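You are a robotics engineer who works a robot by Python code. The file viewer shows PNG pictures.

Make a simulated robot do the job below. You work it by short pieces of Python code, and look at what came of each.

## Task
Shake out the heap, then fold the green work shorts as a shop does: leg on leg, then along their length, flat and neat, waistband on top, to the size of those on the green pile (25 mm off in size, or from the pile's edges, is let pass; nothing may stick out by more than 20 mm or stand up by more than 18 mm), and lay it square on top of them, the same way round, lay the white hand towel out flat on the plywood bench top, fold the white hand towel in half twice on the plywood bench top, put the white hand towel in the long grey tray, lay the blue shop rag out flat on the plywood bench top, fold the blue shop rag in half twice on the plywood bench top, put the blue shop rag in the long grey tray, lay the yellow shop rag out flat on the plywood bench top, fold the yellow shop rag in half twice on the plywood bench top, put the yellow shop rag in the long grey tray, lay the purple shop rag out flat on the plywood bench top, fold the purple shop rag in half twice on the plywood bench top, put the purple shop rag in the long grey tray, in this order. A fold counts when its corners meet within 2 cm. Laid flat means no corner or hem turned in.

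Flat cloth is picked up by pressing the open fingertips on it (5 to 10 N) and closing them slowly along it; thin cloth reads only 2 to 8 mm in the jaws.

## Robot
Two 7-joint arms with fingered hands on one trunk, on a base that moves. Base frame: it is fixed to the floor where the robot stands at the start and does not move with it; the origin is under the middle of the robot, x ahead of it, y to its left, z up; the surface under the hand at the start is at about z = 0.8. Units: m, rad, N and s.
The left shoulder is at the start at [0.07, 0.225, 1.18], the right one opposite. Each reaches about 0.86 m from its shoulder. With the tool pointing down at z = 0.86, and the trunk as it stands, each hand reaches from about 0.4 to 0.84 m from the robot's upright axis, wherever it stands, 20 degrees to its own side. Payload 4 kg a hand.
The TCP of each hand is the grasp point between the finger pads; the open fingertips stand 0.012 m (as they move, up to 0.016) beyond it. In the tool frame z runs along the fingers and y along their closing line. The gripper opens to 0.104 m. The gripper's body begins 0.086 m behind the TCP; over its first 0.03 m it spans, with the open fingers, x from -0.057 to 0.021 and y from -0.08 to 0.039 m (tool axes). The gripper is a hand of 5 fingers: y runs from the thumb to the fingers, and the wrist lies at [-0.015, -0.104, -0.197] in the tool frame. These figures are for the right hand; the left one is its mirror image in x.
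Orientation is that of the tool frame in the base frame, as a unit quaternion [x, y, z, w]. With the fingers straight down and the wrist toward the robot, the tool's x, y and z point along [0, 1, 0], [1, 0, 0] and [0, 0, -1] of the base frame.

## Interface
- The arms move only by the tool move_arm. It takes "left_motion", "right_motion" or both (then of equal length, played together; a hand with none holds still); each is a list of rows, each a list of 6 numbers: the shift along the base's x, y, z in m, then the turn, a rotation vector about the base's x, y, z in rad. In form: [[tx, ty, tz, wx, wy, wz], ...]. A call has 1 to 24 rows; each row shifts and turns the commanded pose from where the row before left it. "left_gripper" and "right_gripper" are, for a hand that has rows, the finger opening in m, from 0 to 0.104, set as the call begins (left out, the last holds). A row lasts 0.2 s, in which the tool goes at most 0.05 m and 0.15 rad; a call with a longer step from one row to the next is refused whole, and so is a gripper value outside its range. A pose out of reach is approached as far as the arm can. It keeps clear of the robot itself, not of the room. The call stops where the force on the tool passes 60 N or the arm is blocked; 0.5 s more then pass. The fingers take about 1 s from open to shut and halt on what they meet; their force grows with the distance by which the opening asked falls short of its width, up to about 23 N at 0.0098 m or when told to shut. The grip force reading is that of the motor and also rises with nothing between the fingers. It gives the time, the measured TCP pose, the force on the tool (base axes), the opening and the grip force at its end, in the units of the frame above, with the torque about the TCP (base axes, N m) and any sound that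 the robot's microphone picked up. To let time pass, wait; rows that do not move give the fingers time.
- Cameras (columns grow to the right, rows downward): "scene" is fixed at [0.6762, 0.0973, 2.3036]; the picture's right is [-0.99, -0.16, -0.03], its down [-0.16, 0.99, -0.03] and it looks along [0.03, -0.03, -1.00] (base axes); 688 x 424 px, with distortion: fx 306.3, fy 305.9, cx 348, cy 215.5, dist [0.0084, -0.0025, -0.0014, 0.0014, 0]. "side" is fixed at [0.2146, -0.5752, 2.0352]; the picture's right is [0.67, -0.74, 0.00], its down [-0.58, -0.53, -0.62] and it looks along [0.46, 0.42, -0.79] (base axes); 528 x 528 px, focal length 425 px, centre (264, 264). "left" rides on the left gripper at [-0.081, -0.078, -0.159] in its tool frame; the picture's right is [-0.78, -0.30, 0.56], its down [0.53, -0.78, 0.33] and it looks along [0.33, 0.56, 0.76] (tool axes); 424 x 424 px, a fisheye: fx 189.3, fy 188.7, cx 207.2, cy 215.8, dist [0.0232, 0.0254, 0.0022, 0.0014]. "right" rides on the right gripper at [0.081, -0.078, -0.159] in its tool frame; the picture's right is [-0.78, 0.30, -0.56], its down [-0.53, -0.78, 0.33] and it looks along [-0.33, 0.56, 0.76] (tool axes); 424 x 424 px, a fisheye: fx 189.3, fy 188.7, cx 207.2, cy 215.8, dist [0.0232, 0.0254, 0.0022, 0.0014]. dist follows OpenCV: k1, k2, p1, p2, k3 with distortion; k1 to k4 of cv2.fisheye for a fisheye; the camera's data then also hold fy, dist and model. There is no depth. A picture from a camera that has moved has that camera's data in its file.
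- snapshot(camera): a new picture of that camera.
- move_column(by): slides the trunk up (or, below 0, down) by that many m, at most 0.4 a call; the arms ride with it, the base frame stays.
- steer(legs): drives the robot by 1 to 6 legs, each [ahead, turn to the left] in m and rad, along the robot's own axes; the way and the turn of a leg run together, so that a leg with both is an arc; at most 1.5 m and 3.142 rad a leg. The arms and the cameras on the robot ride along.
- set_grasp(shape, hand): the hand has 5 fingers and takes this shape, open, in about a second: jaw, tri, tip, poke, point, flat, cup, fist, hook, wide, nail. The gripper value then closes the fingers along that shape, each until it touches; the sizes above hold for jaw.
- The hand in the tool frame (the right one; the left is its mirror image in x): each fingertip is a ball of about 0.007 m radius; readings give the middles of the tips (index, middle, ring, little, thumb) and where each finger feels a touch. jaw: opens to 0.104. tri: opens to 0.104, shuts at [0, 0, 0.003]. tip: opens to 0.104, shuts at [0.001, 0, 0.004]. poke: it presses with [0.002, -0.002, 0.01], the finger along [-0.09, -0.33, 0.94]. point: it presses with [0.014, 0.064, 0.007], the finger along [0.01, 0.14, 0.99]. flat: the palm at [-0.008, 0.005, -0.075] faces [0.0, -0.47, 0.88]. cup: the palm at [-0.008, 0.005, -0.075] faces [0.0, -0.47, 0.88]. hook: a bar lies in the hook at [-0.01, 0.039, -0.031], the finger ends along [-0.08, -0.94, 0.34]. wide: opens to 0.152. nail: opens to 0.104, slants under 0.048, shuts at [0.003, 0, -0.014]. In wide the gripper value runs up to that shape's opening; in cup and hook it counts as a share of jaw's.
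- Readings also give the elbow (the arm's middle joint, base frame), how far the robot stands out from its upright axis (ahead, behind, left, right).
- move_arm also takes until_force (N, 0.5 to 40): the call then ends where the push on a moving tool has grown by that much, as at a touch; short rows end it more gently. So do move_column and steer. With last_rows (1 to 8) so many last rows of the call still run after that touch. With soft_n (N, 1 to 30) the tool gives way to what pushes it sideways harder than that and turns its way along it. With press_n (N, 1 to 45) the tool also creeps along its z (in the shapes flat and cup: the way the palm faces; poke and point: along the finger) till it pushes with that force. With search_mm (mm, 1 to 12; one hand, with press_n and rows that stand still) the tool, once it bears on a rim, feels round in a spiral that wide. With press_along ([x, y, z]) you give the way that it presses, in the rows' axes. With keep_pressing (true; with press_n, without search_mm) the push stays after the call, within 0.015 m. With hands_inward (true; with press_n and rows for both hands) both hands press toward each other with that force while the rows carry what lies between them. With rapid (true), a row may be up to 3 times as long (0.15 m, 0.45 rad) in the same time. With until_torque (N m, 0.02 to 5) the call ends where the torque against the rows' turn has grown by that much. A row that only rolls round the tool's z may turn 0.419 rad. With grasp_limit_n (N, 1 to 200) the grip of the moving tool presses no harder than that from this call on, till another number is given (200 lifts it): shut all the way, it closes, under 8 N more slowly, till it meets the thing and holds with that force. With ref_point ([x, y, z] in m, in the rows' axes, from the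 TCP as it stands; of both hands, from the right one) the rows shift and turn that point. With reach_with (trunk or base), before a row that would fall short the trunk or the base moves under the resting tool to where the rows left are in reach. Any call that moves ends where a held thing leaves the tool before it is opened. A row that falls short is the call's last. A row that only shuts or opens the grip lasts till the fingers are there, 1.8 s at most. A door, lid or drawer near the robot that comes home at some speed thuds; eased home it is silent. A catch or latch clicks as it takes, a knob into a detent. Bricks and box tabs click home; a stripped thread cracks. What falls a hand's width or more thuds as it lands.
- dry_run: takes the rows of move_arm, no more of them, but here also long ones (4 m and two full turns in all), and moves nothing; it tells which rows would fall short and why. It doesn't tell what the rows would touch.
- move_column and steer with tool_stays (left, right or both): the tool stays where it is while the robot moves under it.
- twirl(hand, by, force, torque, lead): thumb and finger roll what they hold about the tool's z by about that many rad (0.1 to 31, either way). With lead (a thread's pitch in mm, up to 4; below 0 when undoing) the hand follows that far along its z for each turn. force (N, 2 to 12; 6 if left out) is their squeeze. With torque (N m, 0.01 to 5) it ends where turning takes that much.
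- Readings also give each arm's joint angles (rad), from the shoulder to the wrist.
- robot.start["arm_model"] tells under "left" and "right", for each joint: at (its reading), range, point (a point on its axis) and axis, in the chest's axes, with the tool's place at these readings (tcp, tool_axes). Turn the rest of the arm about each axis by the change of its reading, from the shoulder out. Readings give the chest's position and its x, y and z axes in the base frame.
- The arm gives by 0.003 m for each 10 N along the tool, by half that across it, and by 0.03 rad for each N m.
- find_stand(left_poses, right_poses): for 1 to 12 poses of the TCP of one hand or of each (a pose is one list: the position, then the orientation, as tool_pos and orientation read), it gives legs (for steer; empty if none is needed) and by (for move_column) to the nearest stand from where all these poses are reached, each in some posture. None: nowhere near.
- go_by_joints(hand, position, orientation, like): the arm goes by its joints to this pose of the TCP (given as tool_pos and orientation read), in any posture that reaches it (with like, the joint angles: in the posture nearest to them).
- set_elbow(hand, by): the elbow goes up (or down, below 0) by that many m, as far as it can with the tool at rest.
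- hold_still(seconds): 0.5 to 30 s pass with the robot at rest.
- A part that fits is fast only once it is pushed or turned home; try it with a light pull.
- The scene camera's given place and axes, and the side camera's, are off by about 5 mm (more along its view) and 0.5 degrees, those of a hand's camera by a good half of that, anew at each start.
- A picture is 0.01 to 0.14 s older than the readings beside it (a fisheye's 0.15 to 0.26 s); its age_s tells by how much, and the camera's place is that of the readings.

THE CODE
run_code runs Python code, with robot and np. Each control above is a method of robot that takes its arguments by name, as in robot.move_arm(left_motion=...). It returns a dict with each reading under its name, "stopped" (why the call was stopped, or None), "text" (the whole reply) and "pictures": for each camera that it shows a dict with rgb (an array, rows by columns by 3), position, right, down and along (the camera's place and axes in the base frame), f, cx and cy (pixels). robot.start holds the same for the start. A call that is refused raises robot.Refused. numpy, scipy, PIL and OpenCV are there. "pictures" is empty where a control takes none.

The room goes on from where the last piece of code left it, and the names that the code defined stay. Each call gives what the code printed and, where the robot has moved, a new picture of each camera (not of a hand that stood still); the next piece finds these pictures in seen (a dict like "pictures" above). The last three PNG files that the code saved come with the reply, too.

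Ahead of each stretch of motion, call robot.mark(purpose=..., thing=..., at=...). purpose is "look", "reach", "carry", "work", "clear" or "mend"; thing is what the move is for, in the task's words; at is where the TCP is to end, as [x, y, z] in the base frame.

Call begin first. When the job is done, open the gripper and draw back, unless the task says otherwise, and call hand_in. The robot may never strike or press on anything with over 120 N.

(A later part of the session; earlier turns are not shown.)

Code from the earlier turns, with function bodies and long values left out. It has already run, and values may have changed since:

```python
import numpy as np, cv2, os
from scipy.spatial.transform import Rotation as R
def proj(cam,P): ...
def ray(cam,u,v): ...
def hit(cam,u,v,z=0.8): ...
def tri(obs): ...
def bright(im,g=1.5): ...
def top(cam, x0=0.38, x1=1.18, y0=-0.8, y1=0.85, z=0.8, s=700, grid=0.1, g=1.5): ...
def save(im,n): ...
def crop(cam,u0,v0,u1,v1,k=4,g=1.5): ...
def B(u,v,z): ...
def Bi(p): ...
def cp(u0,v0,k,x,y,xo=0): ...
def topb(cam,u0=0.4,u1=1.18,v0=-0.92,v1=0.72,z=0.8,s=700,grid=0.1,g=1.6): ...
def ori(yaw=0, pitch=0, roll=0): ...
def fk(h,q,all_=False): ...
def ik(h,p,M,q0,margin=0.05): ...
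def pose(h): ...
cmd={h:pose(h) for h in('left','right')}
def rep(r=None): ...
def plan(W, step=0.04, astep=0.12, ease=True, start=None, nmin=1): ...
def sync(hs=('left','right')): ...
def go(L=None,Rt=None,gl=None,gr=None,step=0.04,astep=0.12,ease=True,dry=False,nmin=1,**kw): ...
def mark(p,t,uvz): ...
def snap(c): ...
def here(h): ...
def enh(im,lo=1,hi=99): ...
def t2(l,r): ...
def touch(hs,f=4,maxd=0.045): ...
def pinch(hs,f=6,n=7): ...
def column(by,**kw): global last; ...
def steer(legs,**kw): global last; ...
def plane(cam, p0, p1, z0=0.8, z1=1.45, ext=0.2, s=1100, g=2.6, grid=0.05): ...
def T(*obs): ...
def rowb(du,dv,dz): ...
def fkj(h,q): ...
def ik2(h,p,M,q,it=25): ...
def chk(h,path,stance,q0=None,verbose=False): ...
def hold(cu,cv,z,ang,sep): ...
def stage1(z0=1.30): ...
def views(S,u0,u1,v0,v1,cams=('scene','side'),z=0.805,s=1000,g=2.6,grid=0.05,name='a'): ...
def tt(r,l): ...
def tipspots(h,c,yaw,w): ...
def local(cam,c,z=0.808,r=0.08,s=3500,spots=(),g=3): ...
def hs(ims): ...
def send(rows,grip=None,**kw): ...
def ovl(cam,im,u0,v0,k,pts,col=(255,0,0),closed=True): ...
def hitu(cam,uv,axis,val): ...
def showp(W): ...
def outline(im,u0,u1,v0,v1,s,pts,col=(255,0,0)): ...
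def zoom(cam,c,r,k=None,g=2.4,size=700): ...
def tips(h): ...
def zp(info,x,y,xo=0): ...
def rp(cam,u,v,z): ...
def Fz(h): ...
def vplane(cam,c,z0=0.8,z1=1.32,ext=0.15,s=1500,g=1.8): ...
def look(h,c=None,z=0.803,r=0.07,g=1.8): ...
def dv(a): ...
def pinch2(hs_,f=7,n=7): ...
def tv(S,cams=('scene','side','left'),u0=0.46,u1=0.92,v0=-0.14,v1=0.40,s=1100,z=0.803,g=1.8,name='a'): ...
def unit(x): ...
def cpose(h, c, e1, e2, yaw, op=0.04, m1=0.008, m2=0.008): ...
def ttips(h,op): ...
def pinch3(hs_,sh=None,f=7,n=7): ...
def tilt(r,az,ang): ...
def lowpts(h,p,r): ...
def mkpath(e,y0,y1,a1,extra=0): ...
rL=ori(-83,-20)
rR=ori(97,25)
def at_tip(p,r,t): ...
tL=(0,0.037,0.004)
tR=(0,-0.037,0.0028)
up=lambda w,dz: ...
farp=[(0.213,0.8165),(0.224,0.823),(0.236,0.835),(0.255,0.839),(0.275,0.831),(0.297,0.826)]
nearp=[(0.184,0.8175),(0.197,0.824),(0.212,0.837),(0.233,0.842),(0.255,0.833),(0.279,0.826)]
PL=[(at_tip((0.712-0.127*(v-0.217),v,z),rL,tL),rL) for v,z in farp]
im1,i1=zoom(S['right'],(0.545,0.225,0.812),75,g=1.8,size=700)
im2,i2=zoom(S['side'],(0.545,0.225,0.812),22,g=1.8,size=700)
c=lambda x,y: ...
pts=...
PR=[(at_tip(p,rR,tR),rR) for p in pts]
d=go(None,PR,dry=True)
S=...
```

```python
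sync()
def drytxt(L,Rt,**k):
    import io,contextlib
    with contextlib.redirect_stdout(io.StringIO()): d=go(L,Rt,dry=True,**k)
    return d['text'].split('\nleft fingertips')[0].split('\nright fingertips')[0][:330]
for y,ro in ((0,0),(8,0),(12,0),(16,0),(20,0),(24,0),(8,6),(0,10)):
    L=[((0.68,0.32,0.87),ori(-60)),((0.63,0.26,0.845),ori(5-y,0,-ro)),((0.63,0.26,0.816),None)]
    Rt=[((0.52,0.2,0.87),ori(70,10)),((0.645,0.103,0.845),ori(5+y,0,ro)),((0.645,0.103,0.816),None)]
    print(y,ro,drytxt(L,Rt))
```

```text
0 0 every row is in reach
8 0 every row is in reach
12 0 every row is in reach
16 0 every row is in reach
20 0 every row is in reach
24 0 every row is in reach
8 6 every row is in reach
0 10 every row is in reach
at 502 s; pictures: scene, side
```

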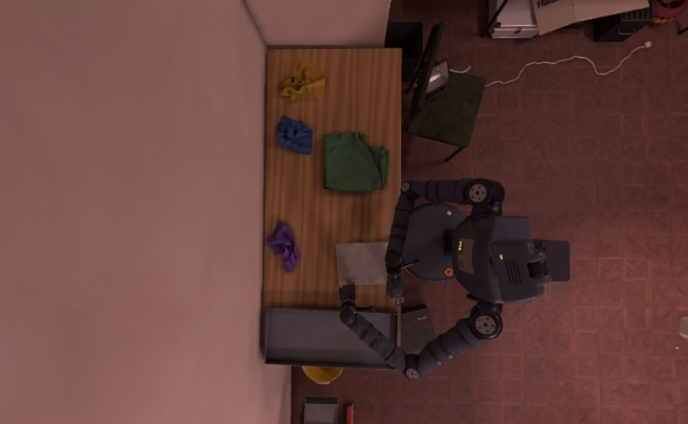

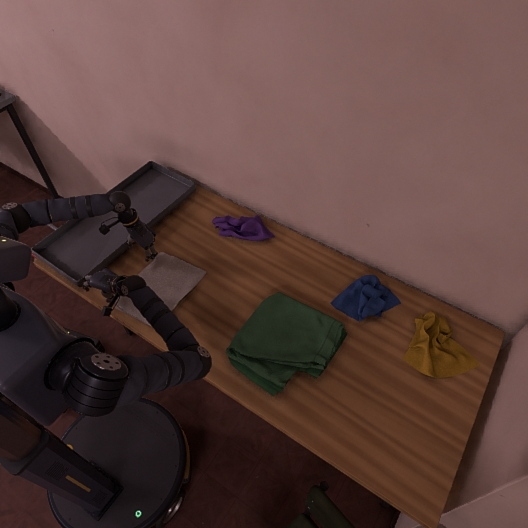

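```python
def clear(L,Rt):
    rows=plan({'left':L,'right':Rt},0.02,0.06);S_={h:[cmd[h][0].copy(),cmd[h][1]] for h in rows};best=(9,)
    def pts(h):
        s=1 if h=='right' else -1;p,r=S_[h]
        P=np.array([(0.086,-0.086,-0.17,0.021),(0.04,-0.095,-0.19,0.008),(-0.015,-0.104,-0.197,0.04),(-0.015,-0.06,-0.135,0.035),(-0.017,0,-0.095,0.04),(0,0.03,-0.045,0.018),(0,-0.04,-0.04,0.016),(0,0,0,0.02)])
        return p+r.apply(P[:,:3]*[s,1,1]),P[:,3]
    for i in range(len(rows['left'])):
        for h in rows: S_[h][0]+=rows[h][i][:3];S_[h][1]=R.from_rotvec(rows[h][i][3:])*S_[h][1]
        a,ra=pts('left');b,rb=pts('right');D=np.linalg.norm(a[:,None]-b[None],axis=2)-ra[:,None]-rb[None]
        if D.min()<best[0]: best=(round(D.min(),3),i,len(rows['left']),np.unravel_index(D.argmin(),D.shape))
    return best
rL=ori(6.5-10,0.7,-8);rR=ori(6.5+10,1,8)
L=[((0.685,0.315,0.868),ori(-55,-8,-2)),((0.631,0.260,0.848),rL)]
Rt=[((0.55,0.17,0.872),ori(62,12,3)),((0.649,0.104,0.848),rR)]
print(clear(L,Rt),drytxt(L,Rt))
if clear(L,Rt)[0]>0.012:
    mark('reach','white hand towel',(0.631,0.26,0.815))
    go(L,Rt,gl=0.042,gr=0.045,astep=0.145)
    rep()
    save(hs([look('left',z=0.808),look('right',z=0.808)]),'a')
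    S={k:snap(k) for k in ('scene','side','left','right')}
    tv(S,cams=('scene','left','right'),u0=0.44,u1=0.84,v0=0.02,v1=0.34,s=1700,name='b',z=0.806)
```

```text
(np.float64(0.025), 27, 28, (np.int64(0), np.int64(0))) every row is in reach
t 505.8 stopped None base [0.1317, 0.1282, 0.155] chest z 1.1922
  left uvz [0.6308 0.2599 0.85  ] yaw -3 z [ 0.01 -0.13 -0.99] F [0.4, 0.3, -0.5] w 0.0424 g 0.1 q [ 0.84  0.92 -1.25  2.14  0.5  -1.17  1.25] el [0.38 0.58 1.05]
  right uvz [0.6501 0.1034 0.848 ] yaw 16 z [-0.02  0.13 -0.99] F [0.2, -0.4, 0.3] w 0.0431 g 0.0 q [ 0.58  0.35 -0.9   1.92  0.34 -1.39  0.78] el [ 0.4  -0.22  0.94]
at 506 s; pictures: scene, right, left, side, a.png, b.png
```

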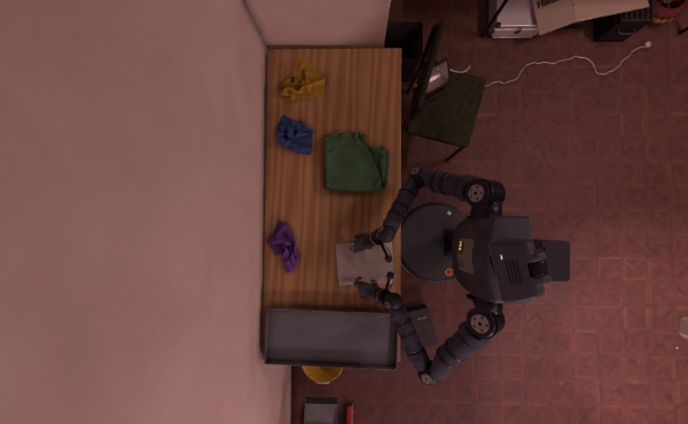

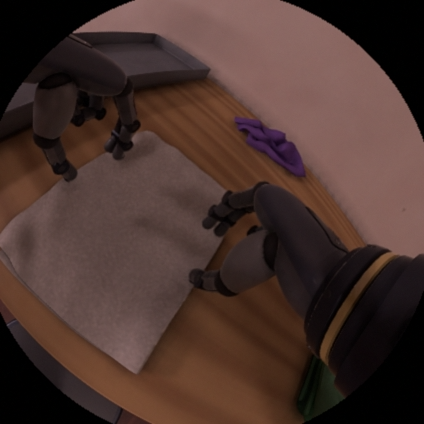

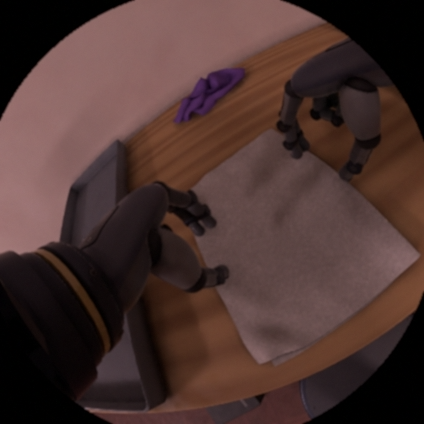

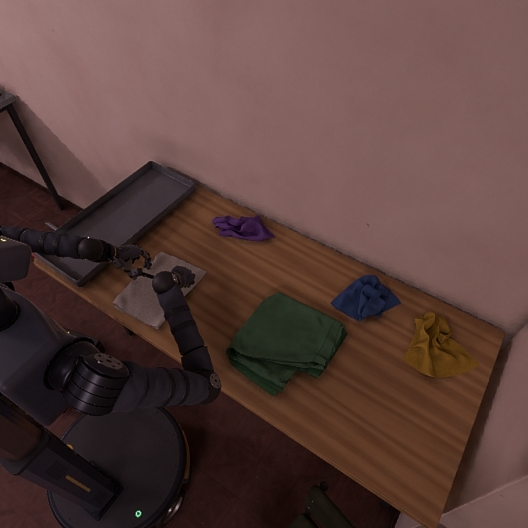

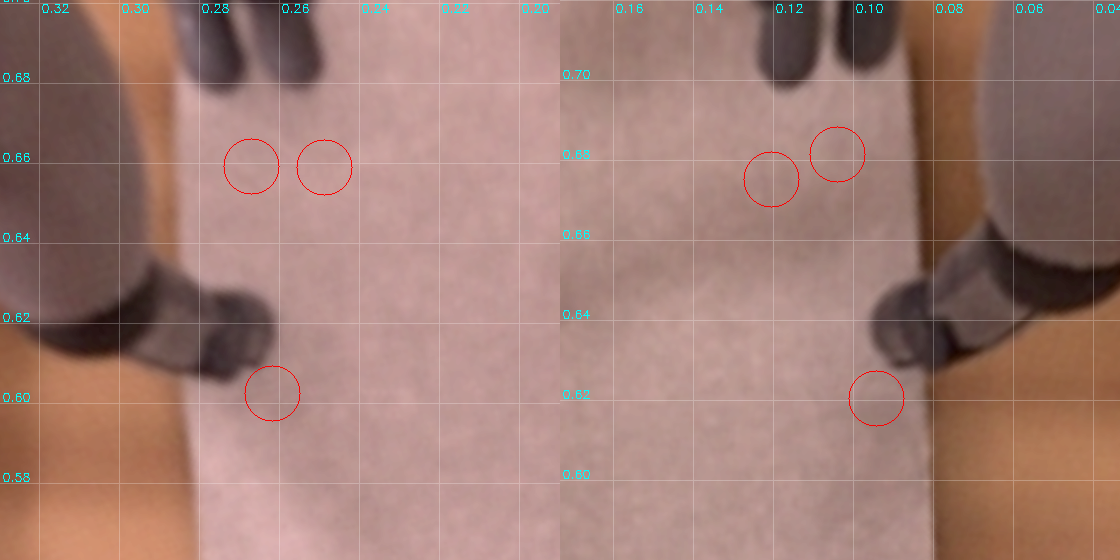

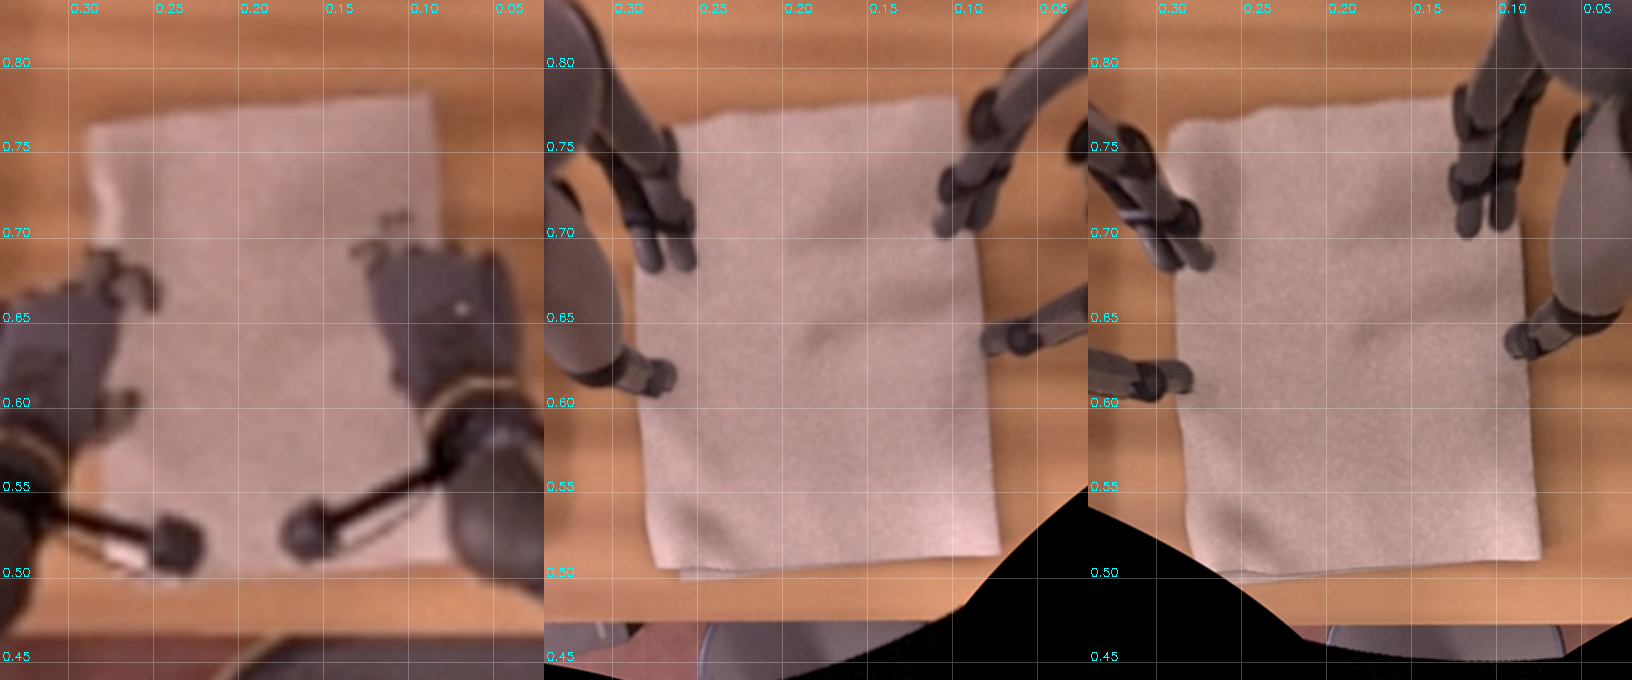

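```python
sync()
mark('reach','white hand towel',(0.633,0.26,0.814))
go([((0.633,0.260,0.8175),rL)],[((0.648,0.102,0.8175),rR)],step=0.015)
pinch3(['left','right'],{'left':(0,-0.003),'right':(0,0.003)})
sync()
pl=Bi(cmd['left'][0]);pr=Bi(cmd['right'][0])
mark('work','white hand towel',(pl[0],pl[1],0.965))
go([((pl[0],pl[1],0.875),rL)],[((pr[0],pr[1],0.875),rR)],step=0.02)
rep()
S={k:snap(k) for k in ('scene','side','left','right')}
save(hs([crop(S[k],60,100,380,420,2.2,1.8) for k in('left','right')]),'a')
save(hs([zoom(S['side'],(0.64,0.18,0.83),60,g=1.8,size=700)[0],zoom(S['scene'],(0.64,0.18,0.83),40,g=1.8,size=700)[0]]),'b')
```

```text
press {'left': 0.8158, 'right': 0.8132} {'left': 5.5, 'right': 3.73} {'left': [0.8131, 0.8106, 0.8132], 'right': [0.8117, 0.81, 0.81]}
 shut {'left': ([0.6328, 0.2567, 0.8133], 0.0, 0.0), 'right': ([0.647, 0.1071, 0.8144], 0.0, 0.0)}
t 511.8 stopped None base [0.1316, 0.1282, 0.155] chest z 1.1924
  left uvz [0.6328 0.2554 0.871 ] yaw -3 z [-0.   -0.14 -0.99] F [0.9, -1.7, -0.4] w 0.0 g 23.1 q [ 0.86  0.91 -1.2   2.17  0.56 -1.23  1.23] el [0.39 0.58 1.06]
  right uvz [0.647  0.1079 0.8703] yaw 16 z [-0.03  0.14 -0.99] F [0.0, 1.3, -0.2] w 0.0 g 23.2 q [ 0.6   0.33 -0.88  1.96  0.37 -1.46  0.78] el [ 0.41 -0.21  0.94]
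at 512 s; pictures: scene, right, left, side, a.png, b.png
```

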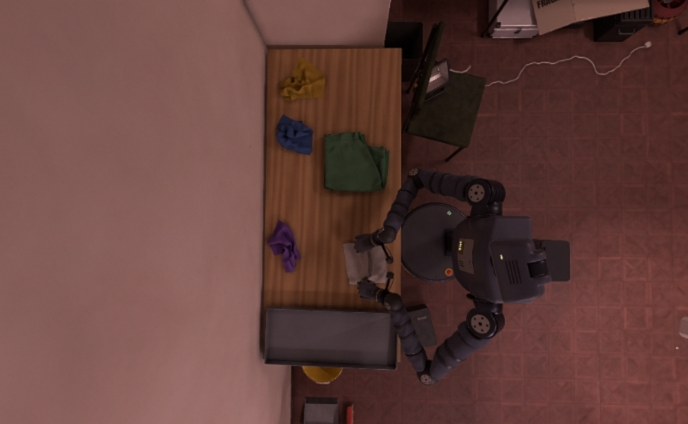

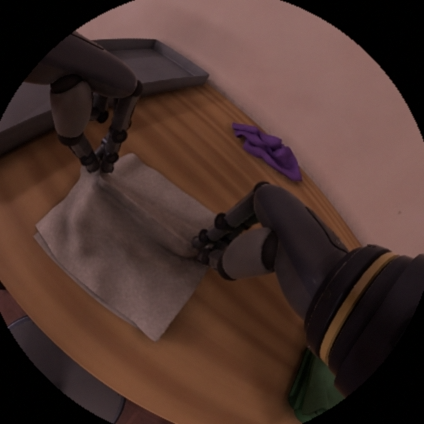

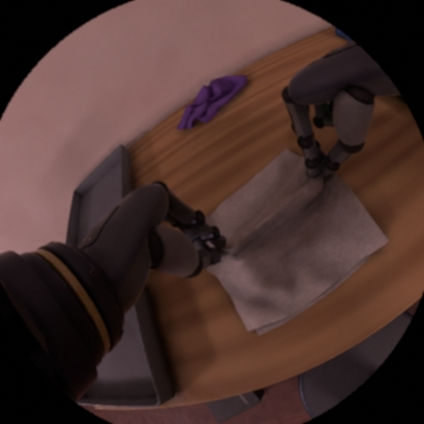

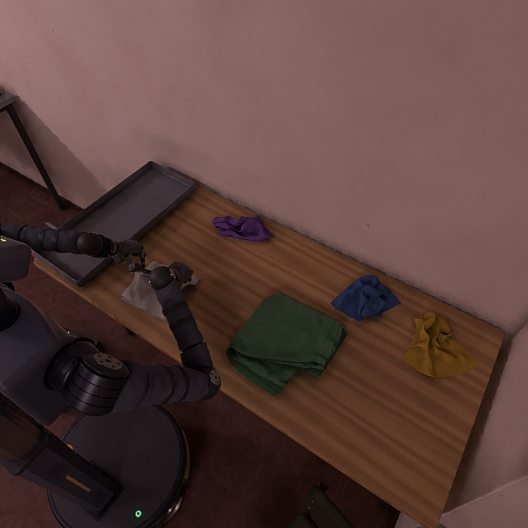

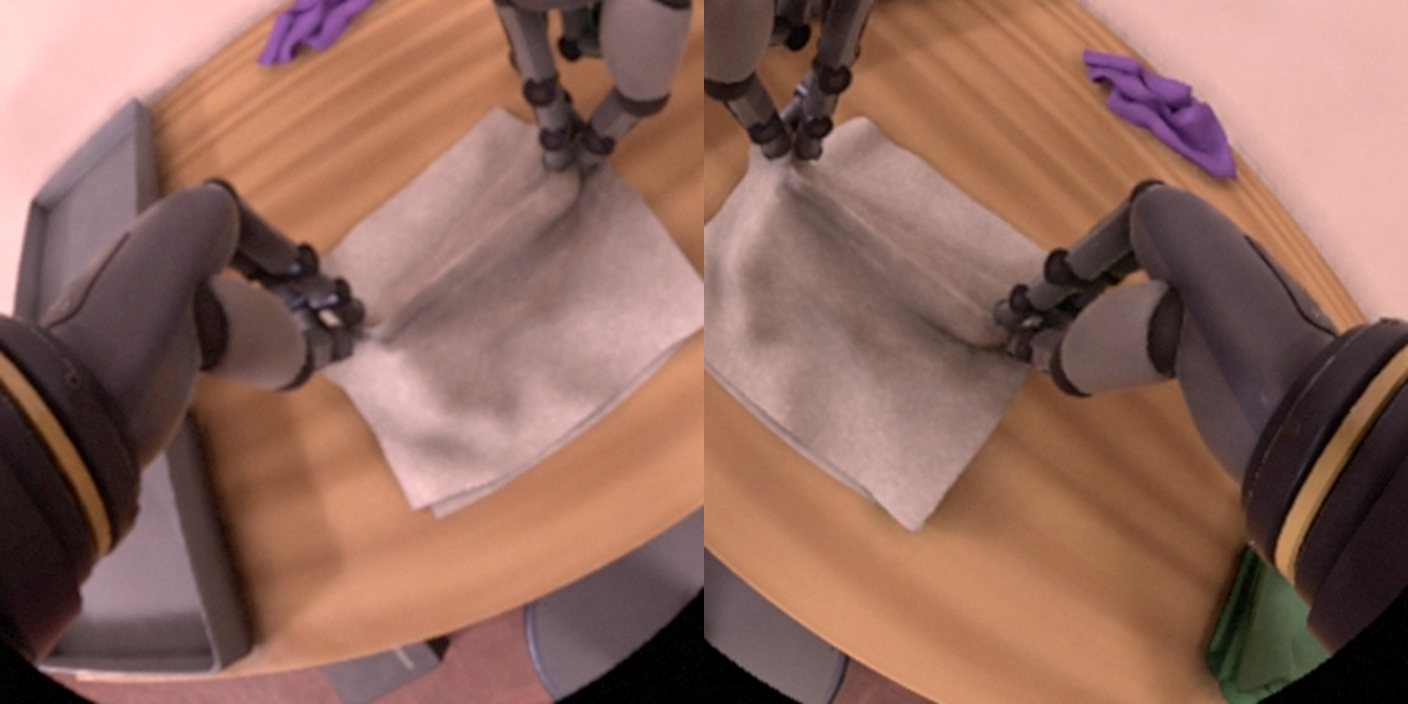

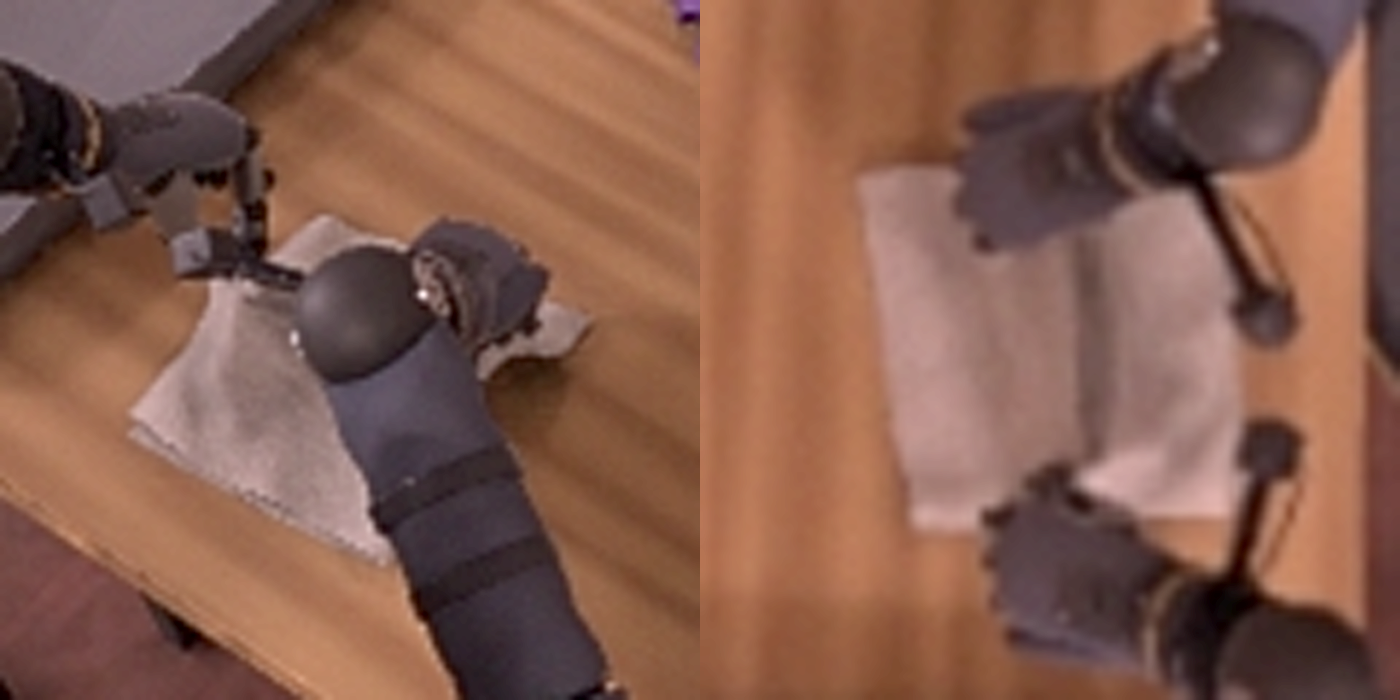

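```python
sync()
pl=Bi(cmd['left'][0]);pr=Bi(cmd['right'][0]);print(pl,pr)
rL2=ori(-12,12,-8);rR2=ori(14,12,8)
L=[((0.665,0.256,0.925),None),((0.755,0.258,0.955),rL2)];Rt=[((0.675,0.110,0.925),None),((0.757,0.112,0.955),rR2)]
print(clear(L,Rt),drytxt(L,Rt))
go(L,Rt,step=0.025)
rep()
S={k:snap(k) for k in ('scene','side','left','right')}
save(hs([crop(S[k],60,100,380,420,2.2,1.8) for k in('left','right')]),'a')
save(hs([zoom(S['side'],(0.74,0.18,0.87),60,g=1.8,size=700)[0],zoom(S['scene'],(0.74,0.18,0.87),40,g=1.8,size=700)[0]]),'b')
```

```text
[0.63277298 0.25540754 0.871     ] [0.64699336 0.10792642 0.8703    ]
(np.float64(0.013), 2, 9, (np.int64(0), np.int64(0))) every row is in reach
t 514.7 stopped None base [0.1317, 0.1282, 0.155] chest z 1.1929
  left uvz [0.7538 0.2577 0.9565] yaw -12 z [ 0.17 -0.18 -0.97] F [0.3, -1.2, 0.4] w 0.0 g 22.6 q [ 1.05  0.84 -1.11  1.88  0.75 -1.    0.86] el [0.42 0.57 1.09]
  right uvz [0.7559 0.1103 0.9555] yaw 14 z [ 0.16  0.18 -0.97] F [-0.6, 0.1, 1.0] w 0.0 g 23.2 q [ 0.81  0.26 -0.8   1.76  0.37 -1.35  0.71] el [ 0.47 -0.19  0.98]
at 515 s; pictures: scene, right, left, side, a.png, b.png
```

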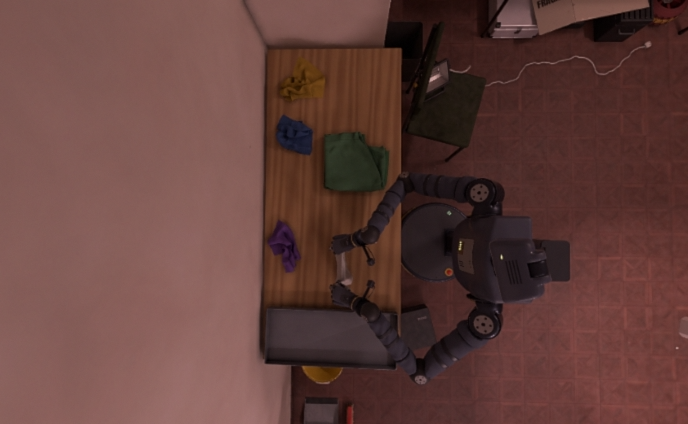

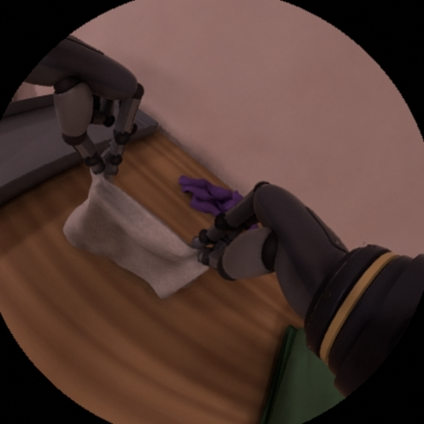

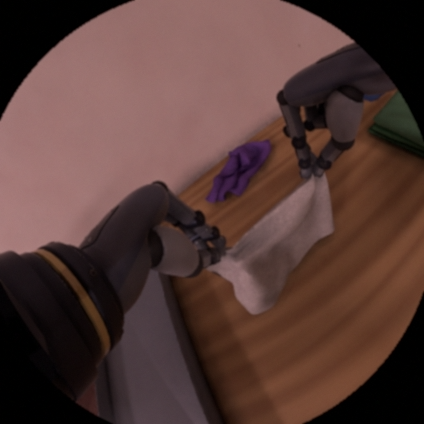

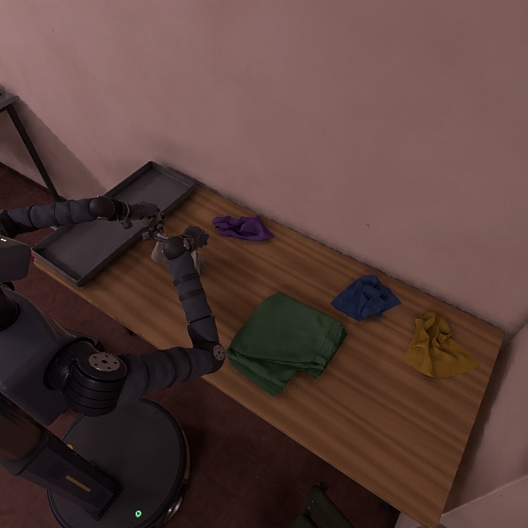

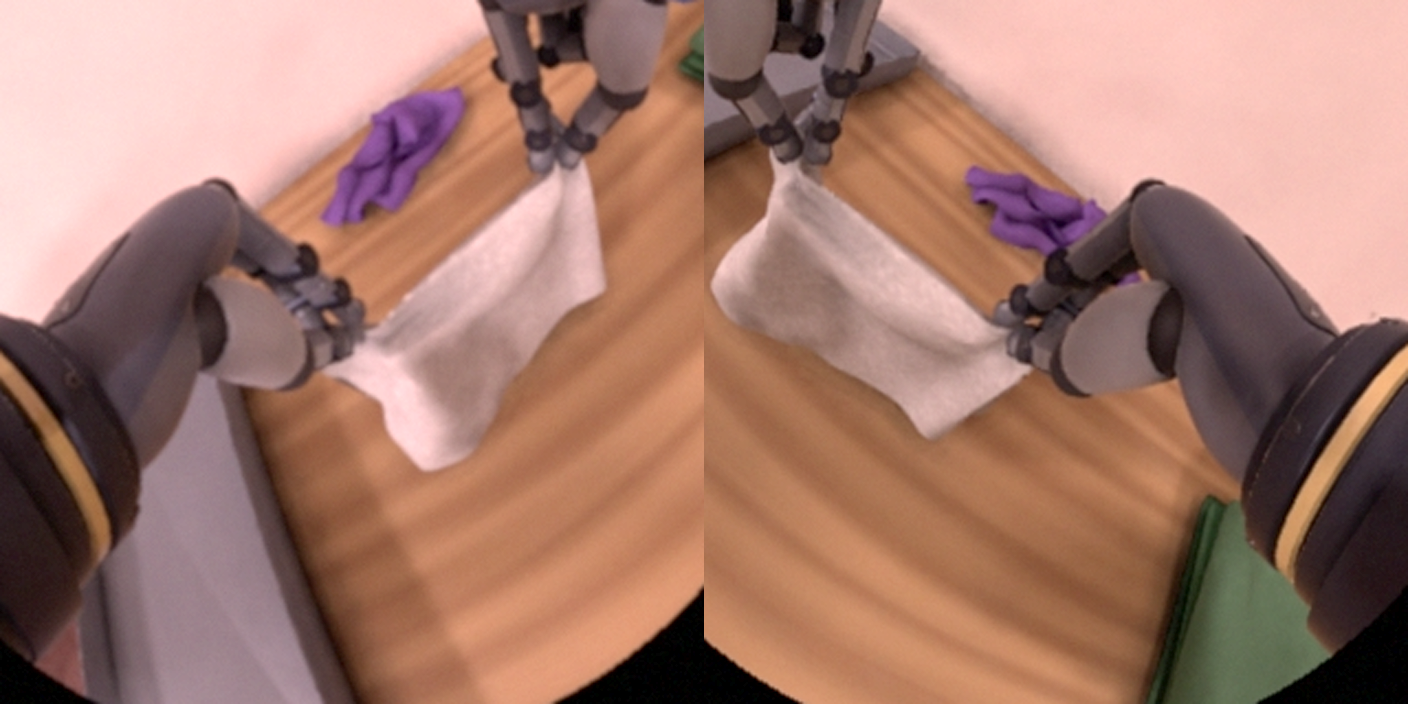

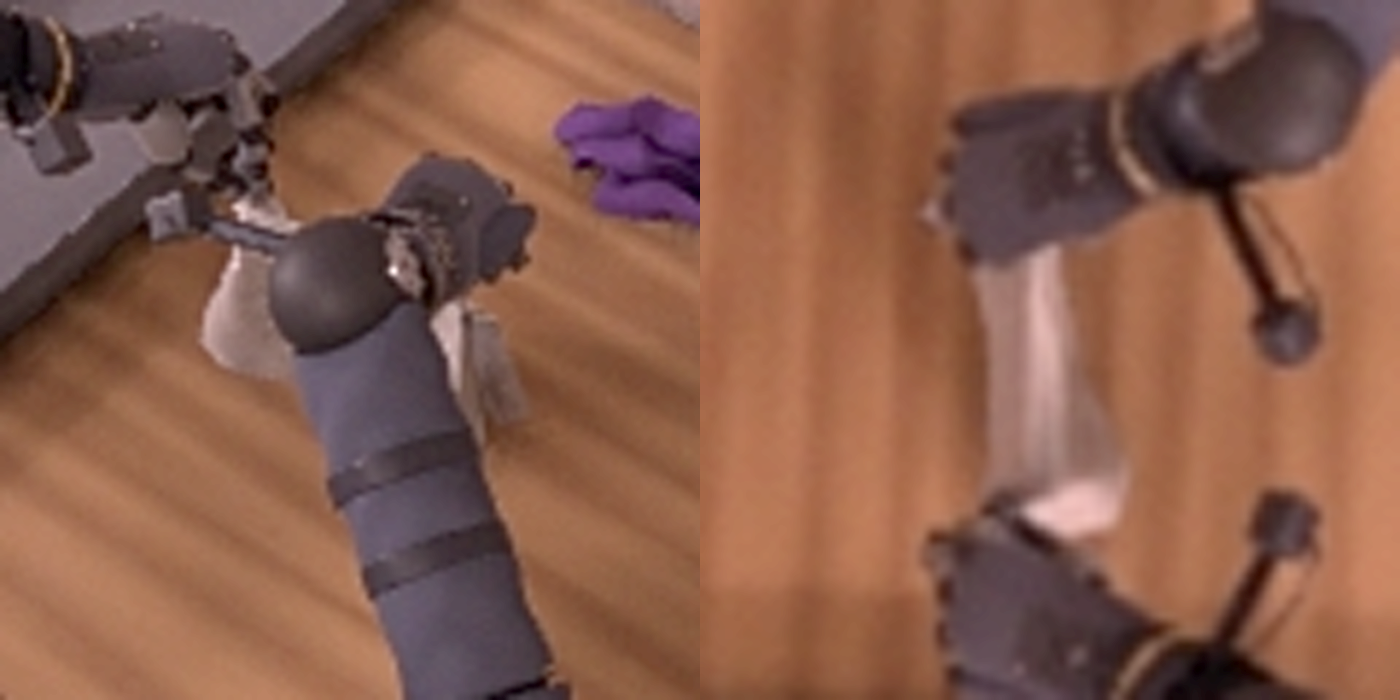

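```python
cl=lambda x,y:(S['left'],60+x/2.2,100+y/2.2)
cr=lambda x,y:(S['right'],60+(x-704)/2.2,100+y/2.2)
print(T(cl(605,288),cr(932,438)))
print(T(cl(428,470),cr(712,285)),T(cl(470,455),cr(735,320)),T(cl(510,385),cr(810,352)))
save(hs([zoom(S['left'],(0.73,0.2,0.86),75,g=1.6,size=750)[0],zoom(S['right'],(0.73,0.2,0.86),75,g=1.6,size=750)[0]]),'a')
```

```text
(array([0.738 , 0.097 , 0.8153]), array([0.0001, 0.0001]))
(array([0.7062, 0.2722, 0.8468]), array([0.0008, 0.0008])) (array([0.7021, 0.2464, 0.8386]), array([0.0005, 0.0005])) (array([0.7261, 0.1988, 0.8281]), array([0.0002, 0.0002]))
at 515 s; pictures: a.png
```

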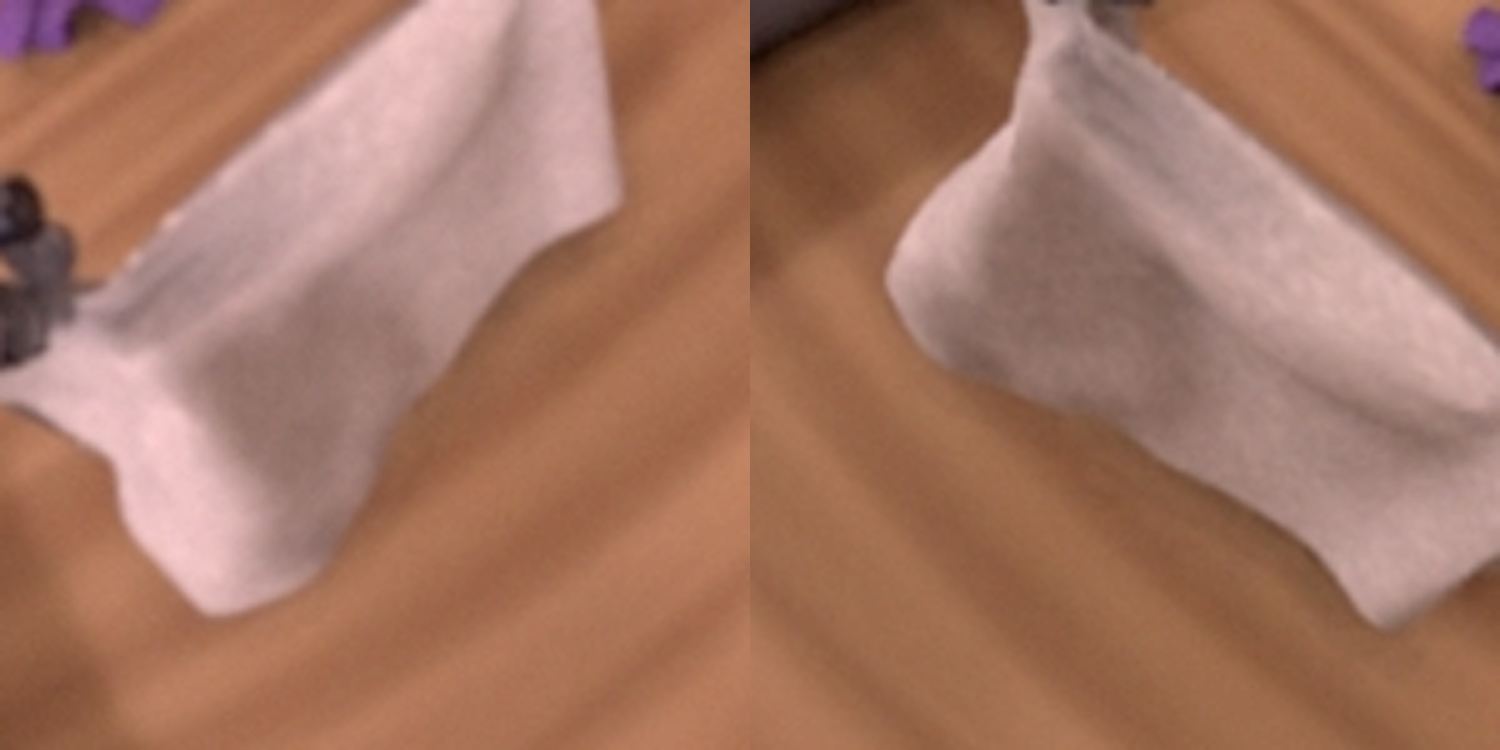

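```python
sync()
prof=[(0.745,0.940,14),(0.70,0.916,19),(0.655,0.872,25),(0.618,0.834,30),(0.60,0.827,30)]
L=[((u,0.258,z),ori(-11,p,-9)) for u,z,p in prof];Rt=[((u+0.002,0.1115,z),ori(13,p,9)) for u,z,p in prof]
print(clear(L,Rt),drytxt(L,Rt))
if 'every row' in drytxt(L,Rt):
    mark('work','white hand towel',L[-1][0])
    go(L,Rt,step=0.025)
    rep()
    S={k:snap(k) for k in ('scene','side','left','right')}
    save(hs([crop(S[k],60,60,380,380,2.2,1.8) for k in('left','right')]),'a')
    tv(S,cams=('scene','side','left','right'),u0=0.54,u1=0.84,v0=0.04,v1=0.34,s=1500,name='b',z=0.81)
```

```text
(np.float64(0.042), 0, 12, (np.int64(0), np.int64(0))) every row is in reach
t 518.2 stopped None base [0.1317, 0.1282, 0.155] chest z 1.1921
  left uvz [0.6018 0.2591 0.828 ] yaw -11 z [ 0.46 -0.24 -0.85] F [0.3, -2.3, 1.0] w 0.0 g 23.0 q [ 0.25  1.01 -1.06  2.21 -0.51 -0.77  1.56] el [0.28 0.6  1.01]
  right uvz [0.6025 0.1108 0.8263] yaw 13 z [ 0.45  0.27 -0.85] F [0.6, 2.2, -0.7] w 0.0 g 23.1 q [ 0.13  0.43 -0.96  2.09 -0.49 -0.92  1.07] el [ 0.27 -0.24  0.89]
at 518 s; pictures: scene, right, left, side, a.png, b.png
```

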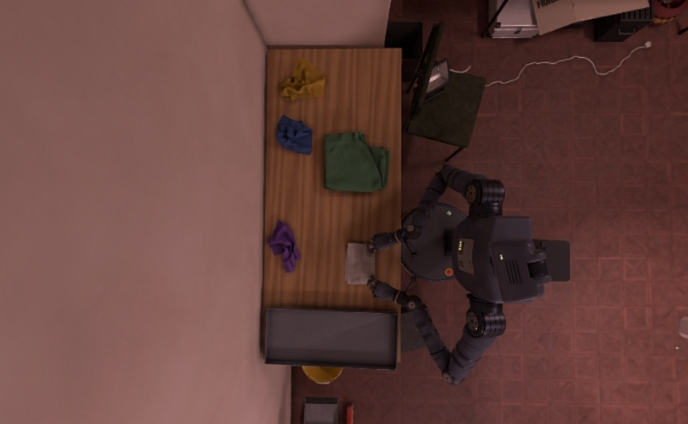

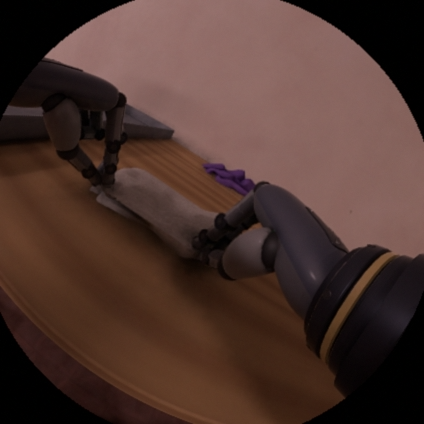

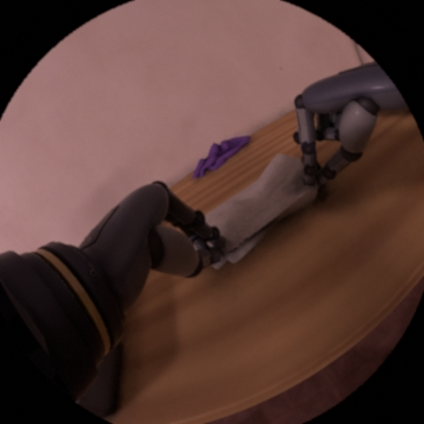

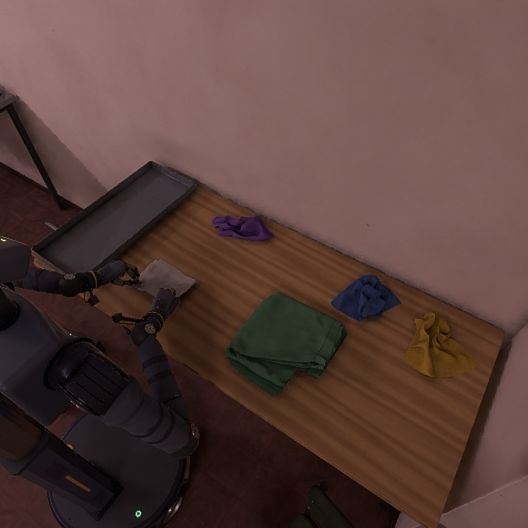

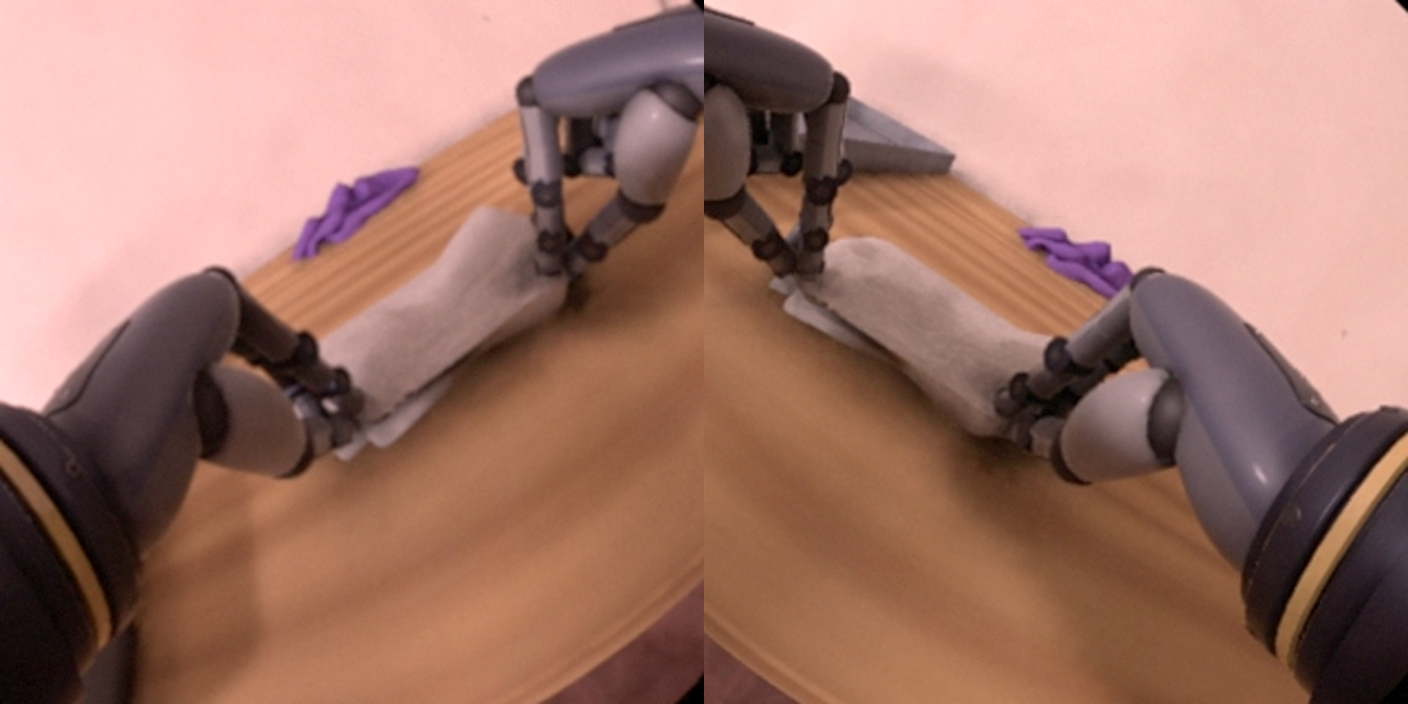

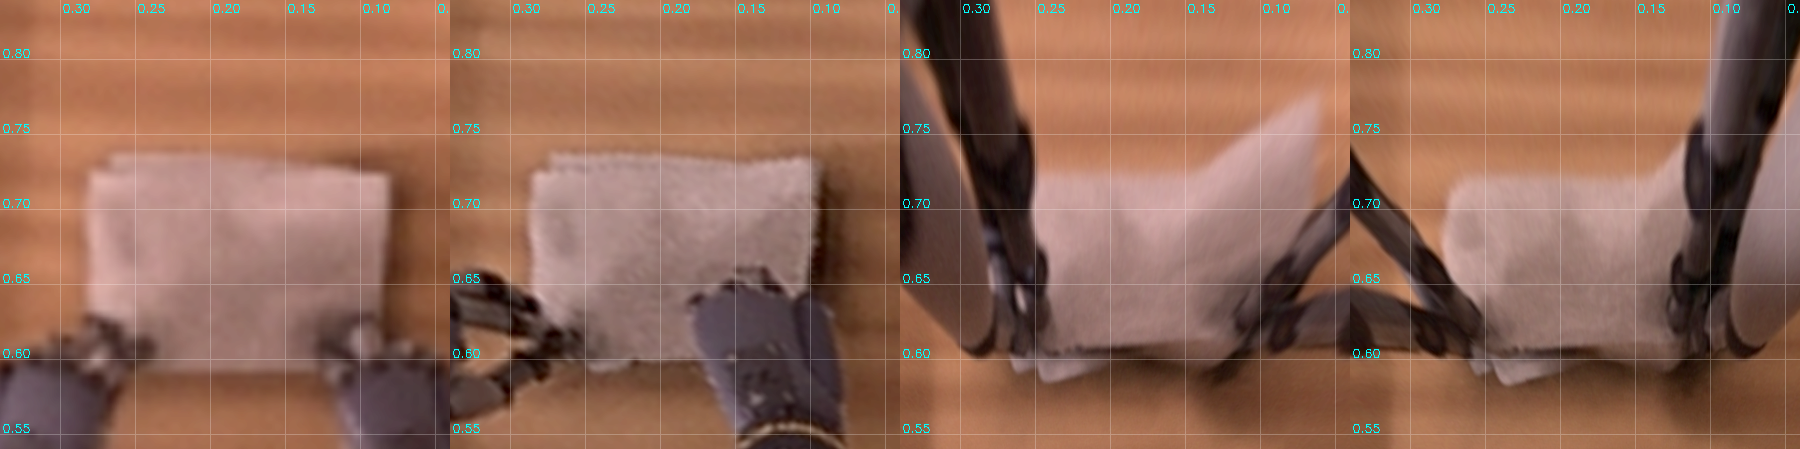

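```python
sync()
prof=[(0.612,0.87,22),(0.612,0.925,10),(0.60,0.962,2)]
L=[((u,0.258,z),ori(-11,p,-9)) for u,z,p in prof];Rt=[((u+0.001,0.112,z),ori(12,p,9)) for u,z,p in prof]
print(clear(L,Rt),drytxt(L,Rt))
prof2=[(0.61,0.941,0),(0.655,0.916,-5),(0.70,0.872,-10),(0.735,0.834,-14),(0.75,0.826,-14)]
L2=[((u,0.258,z),ori(-11,p,-9)) for u,z,p in prof2];R2=[((u+0.001,0.112,z),ori(12,p,9)) for u,z,p in prof2]
print(drytxt(L+L2,Rt+R2))
if 'every row' in drytxt(L,Rt):
    mark('mend','white hand towel',L[-1][0])
    go(L,Rt,step=0.03)
    rep()
    S={k:snap(k) for k in ('scene','side','left','right')}
    save(hs([crop(S[k],60,100,380,420,2.2,1.8) for k in('left','right')]),'a')
    save(hs([zoom(S['side'],(0.6,0.18,0.87),60,g=1.8,size=700)[0],zoom(S['scene'],(0.6,0.18,0.87),40,g=1.8,size=700)[0]]),'b')
```

```text
(np.float64(0.026), 9, 10, (np.int64(0), np.int64(0))) every row is in reach
every row is in reach
t 519.7 stopped None base [0.1316, 0.1282, 0.155] chest z 1.1926
  left uvz [0.5986 0.2569 0.9614] yaw -11 z [ 0.01 -0.16 -0.99] F [-0.2, -1.5, -0.3] w 0.0 g 23.4 q [ 0.93  1.01 -1.02  2.36  0.81 -1.31  1.09] el [0.37 0.6  1.09]
  right uvz [0.5991 0.1126 0.9622] yaw 12 z [-0.01  0.16 -0.99] F [-0.8, 1.2, 0.2] w 0.0 g 22.6 q [ 0.65  0.21 -0.8   2.2   0.33 -1.84  0.87] el [ 0.43 -0.17  0.94]
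at 520 s; pictures: scene, right, left, side, a.png, b.png
```

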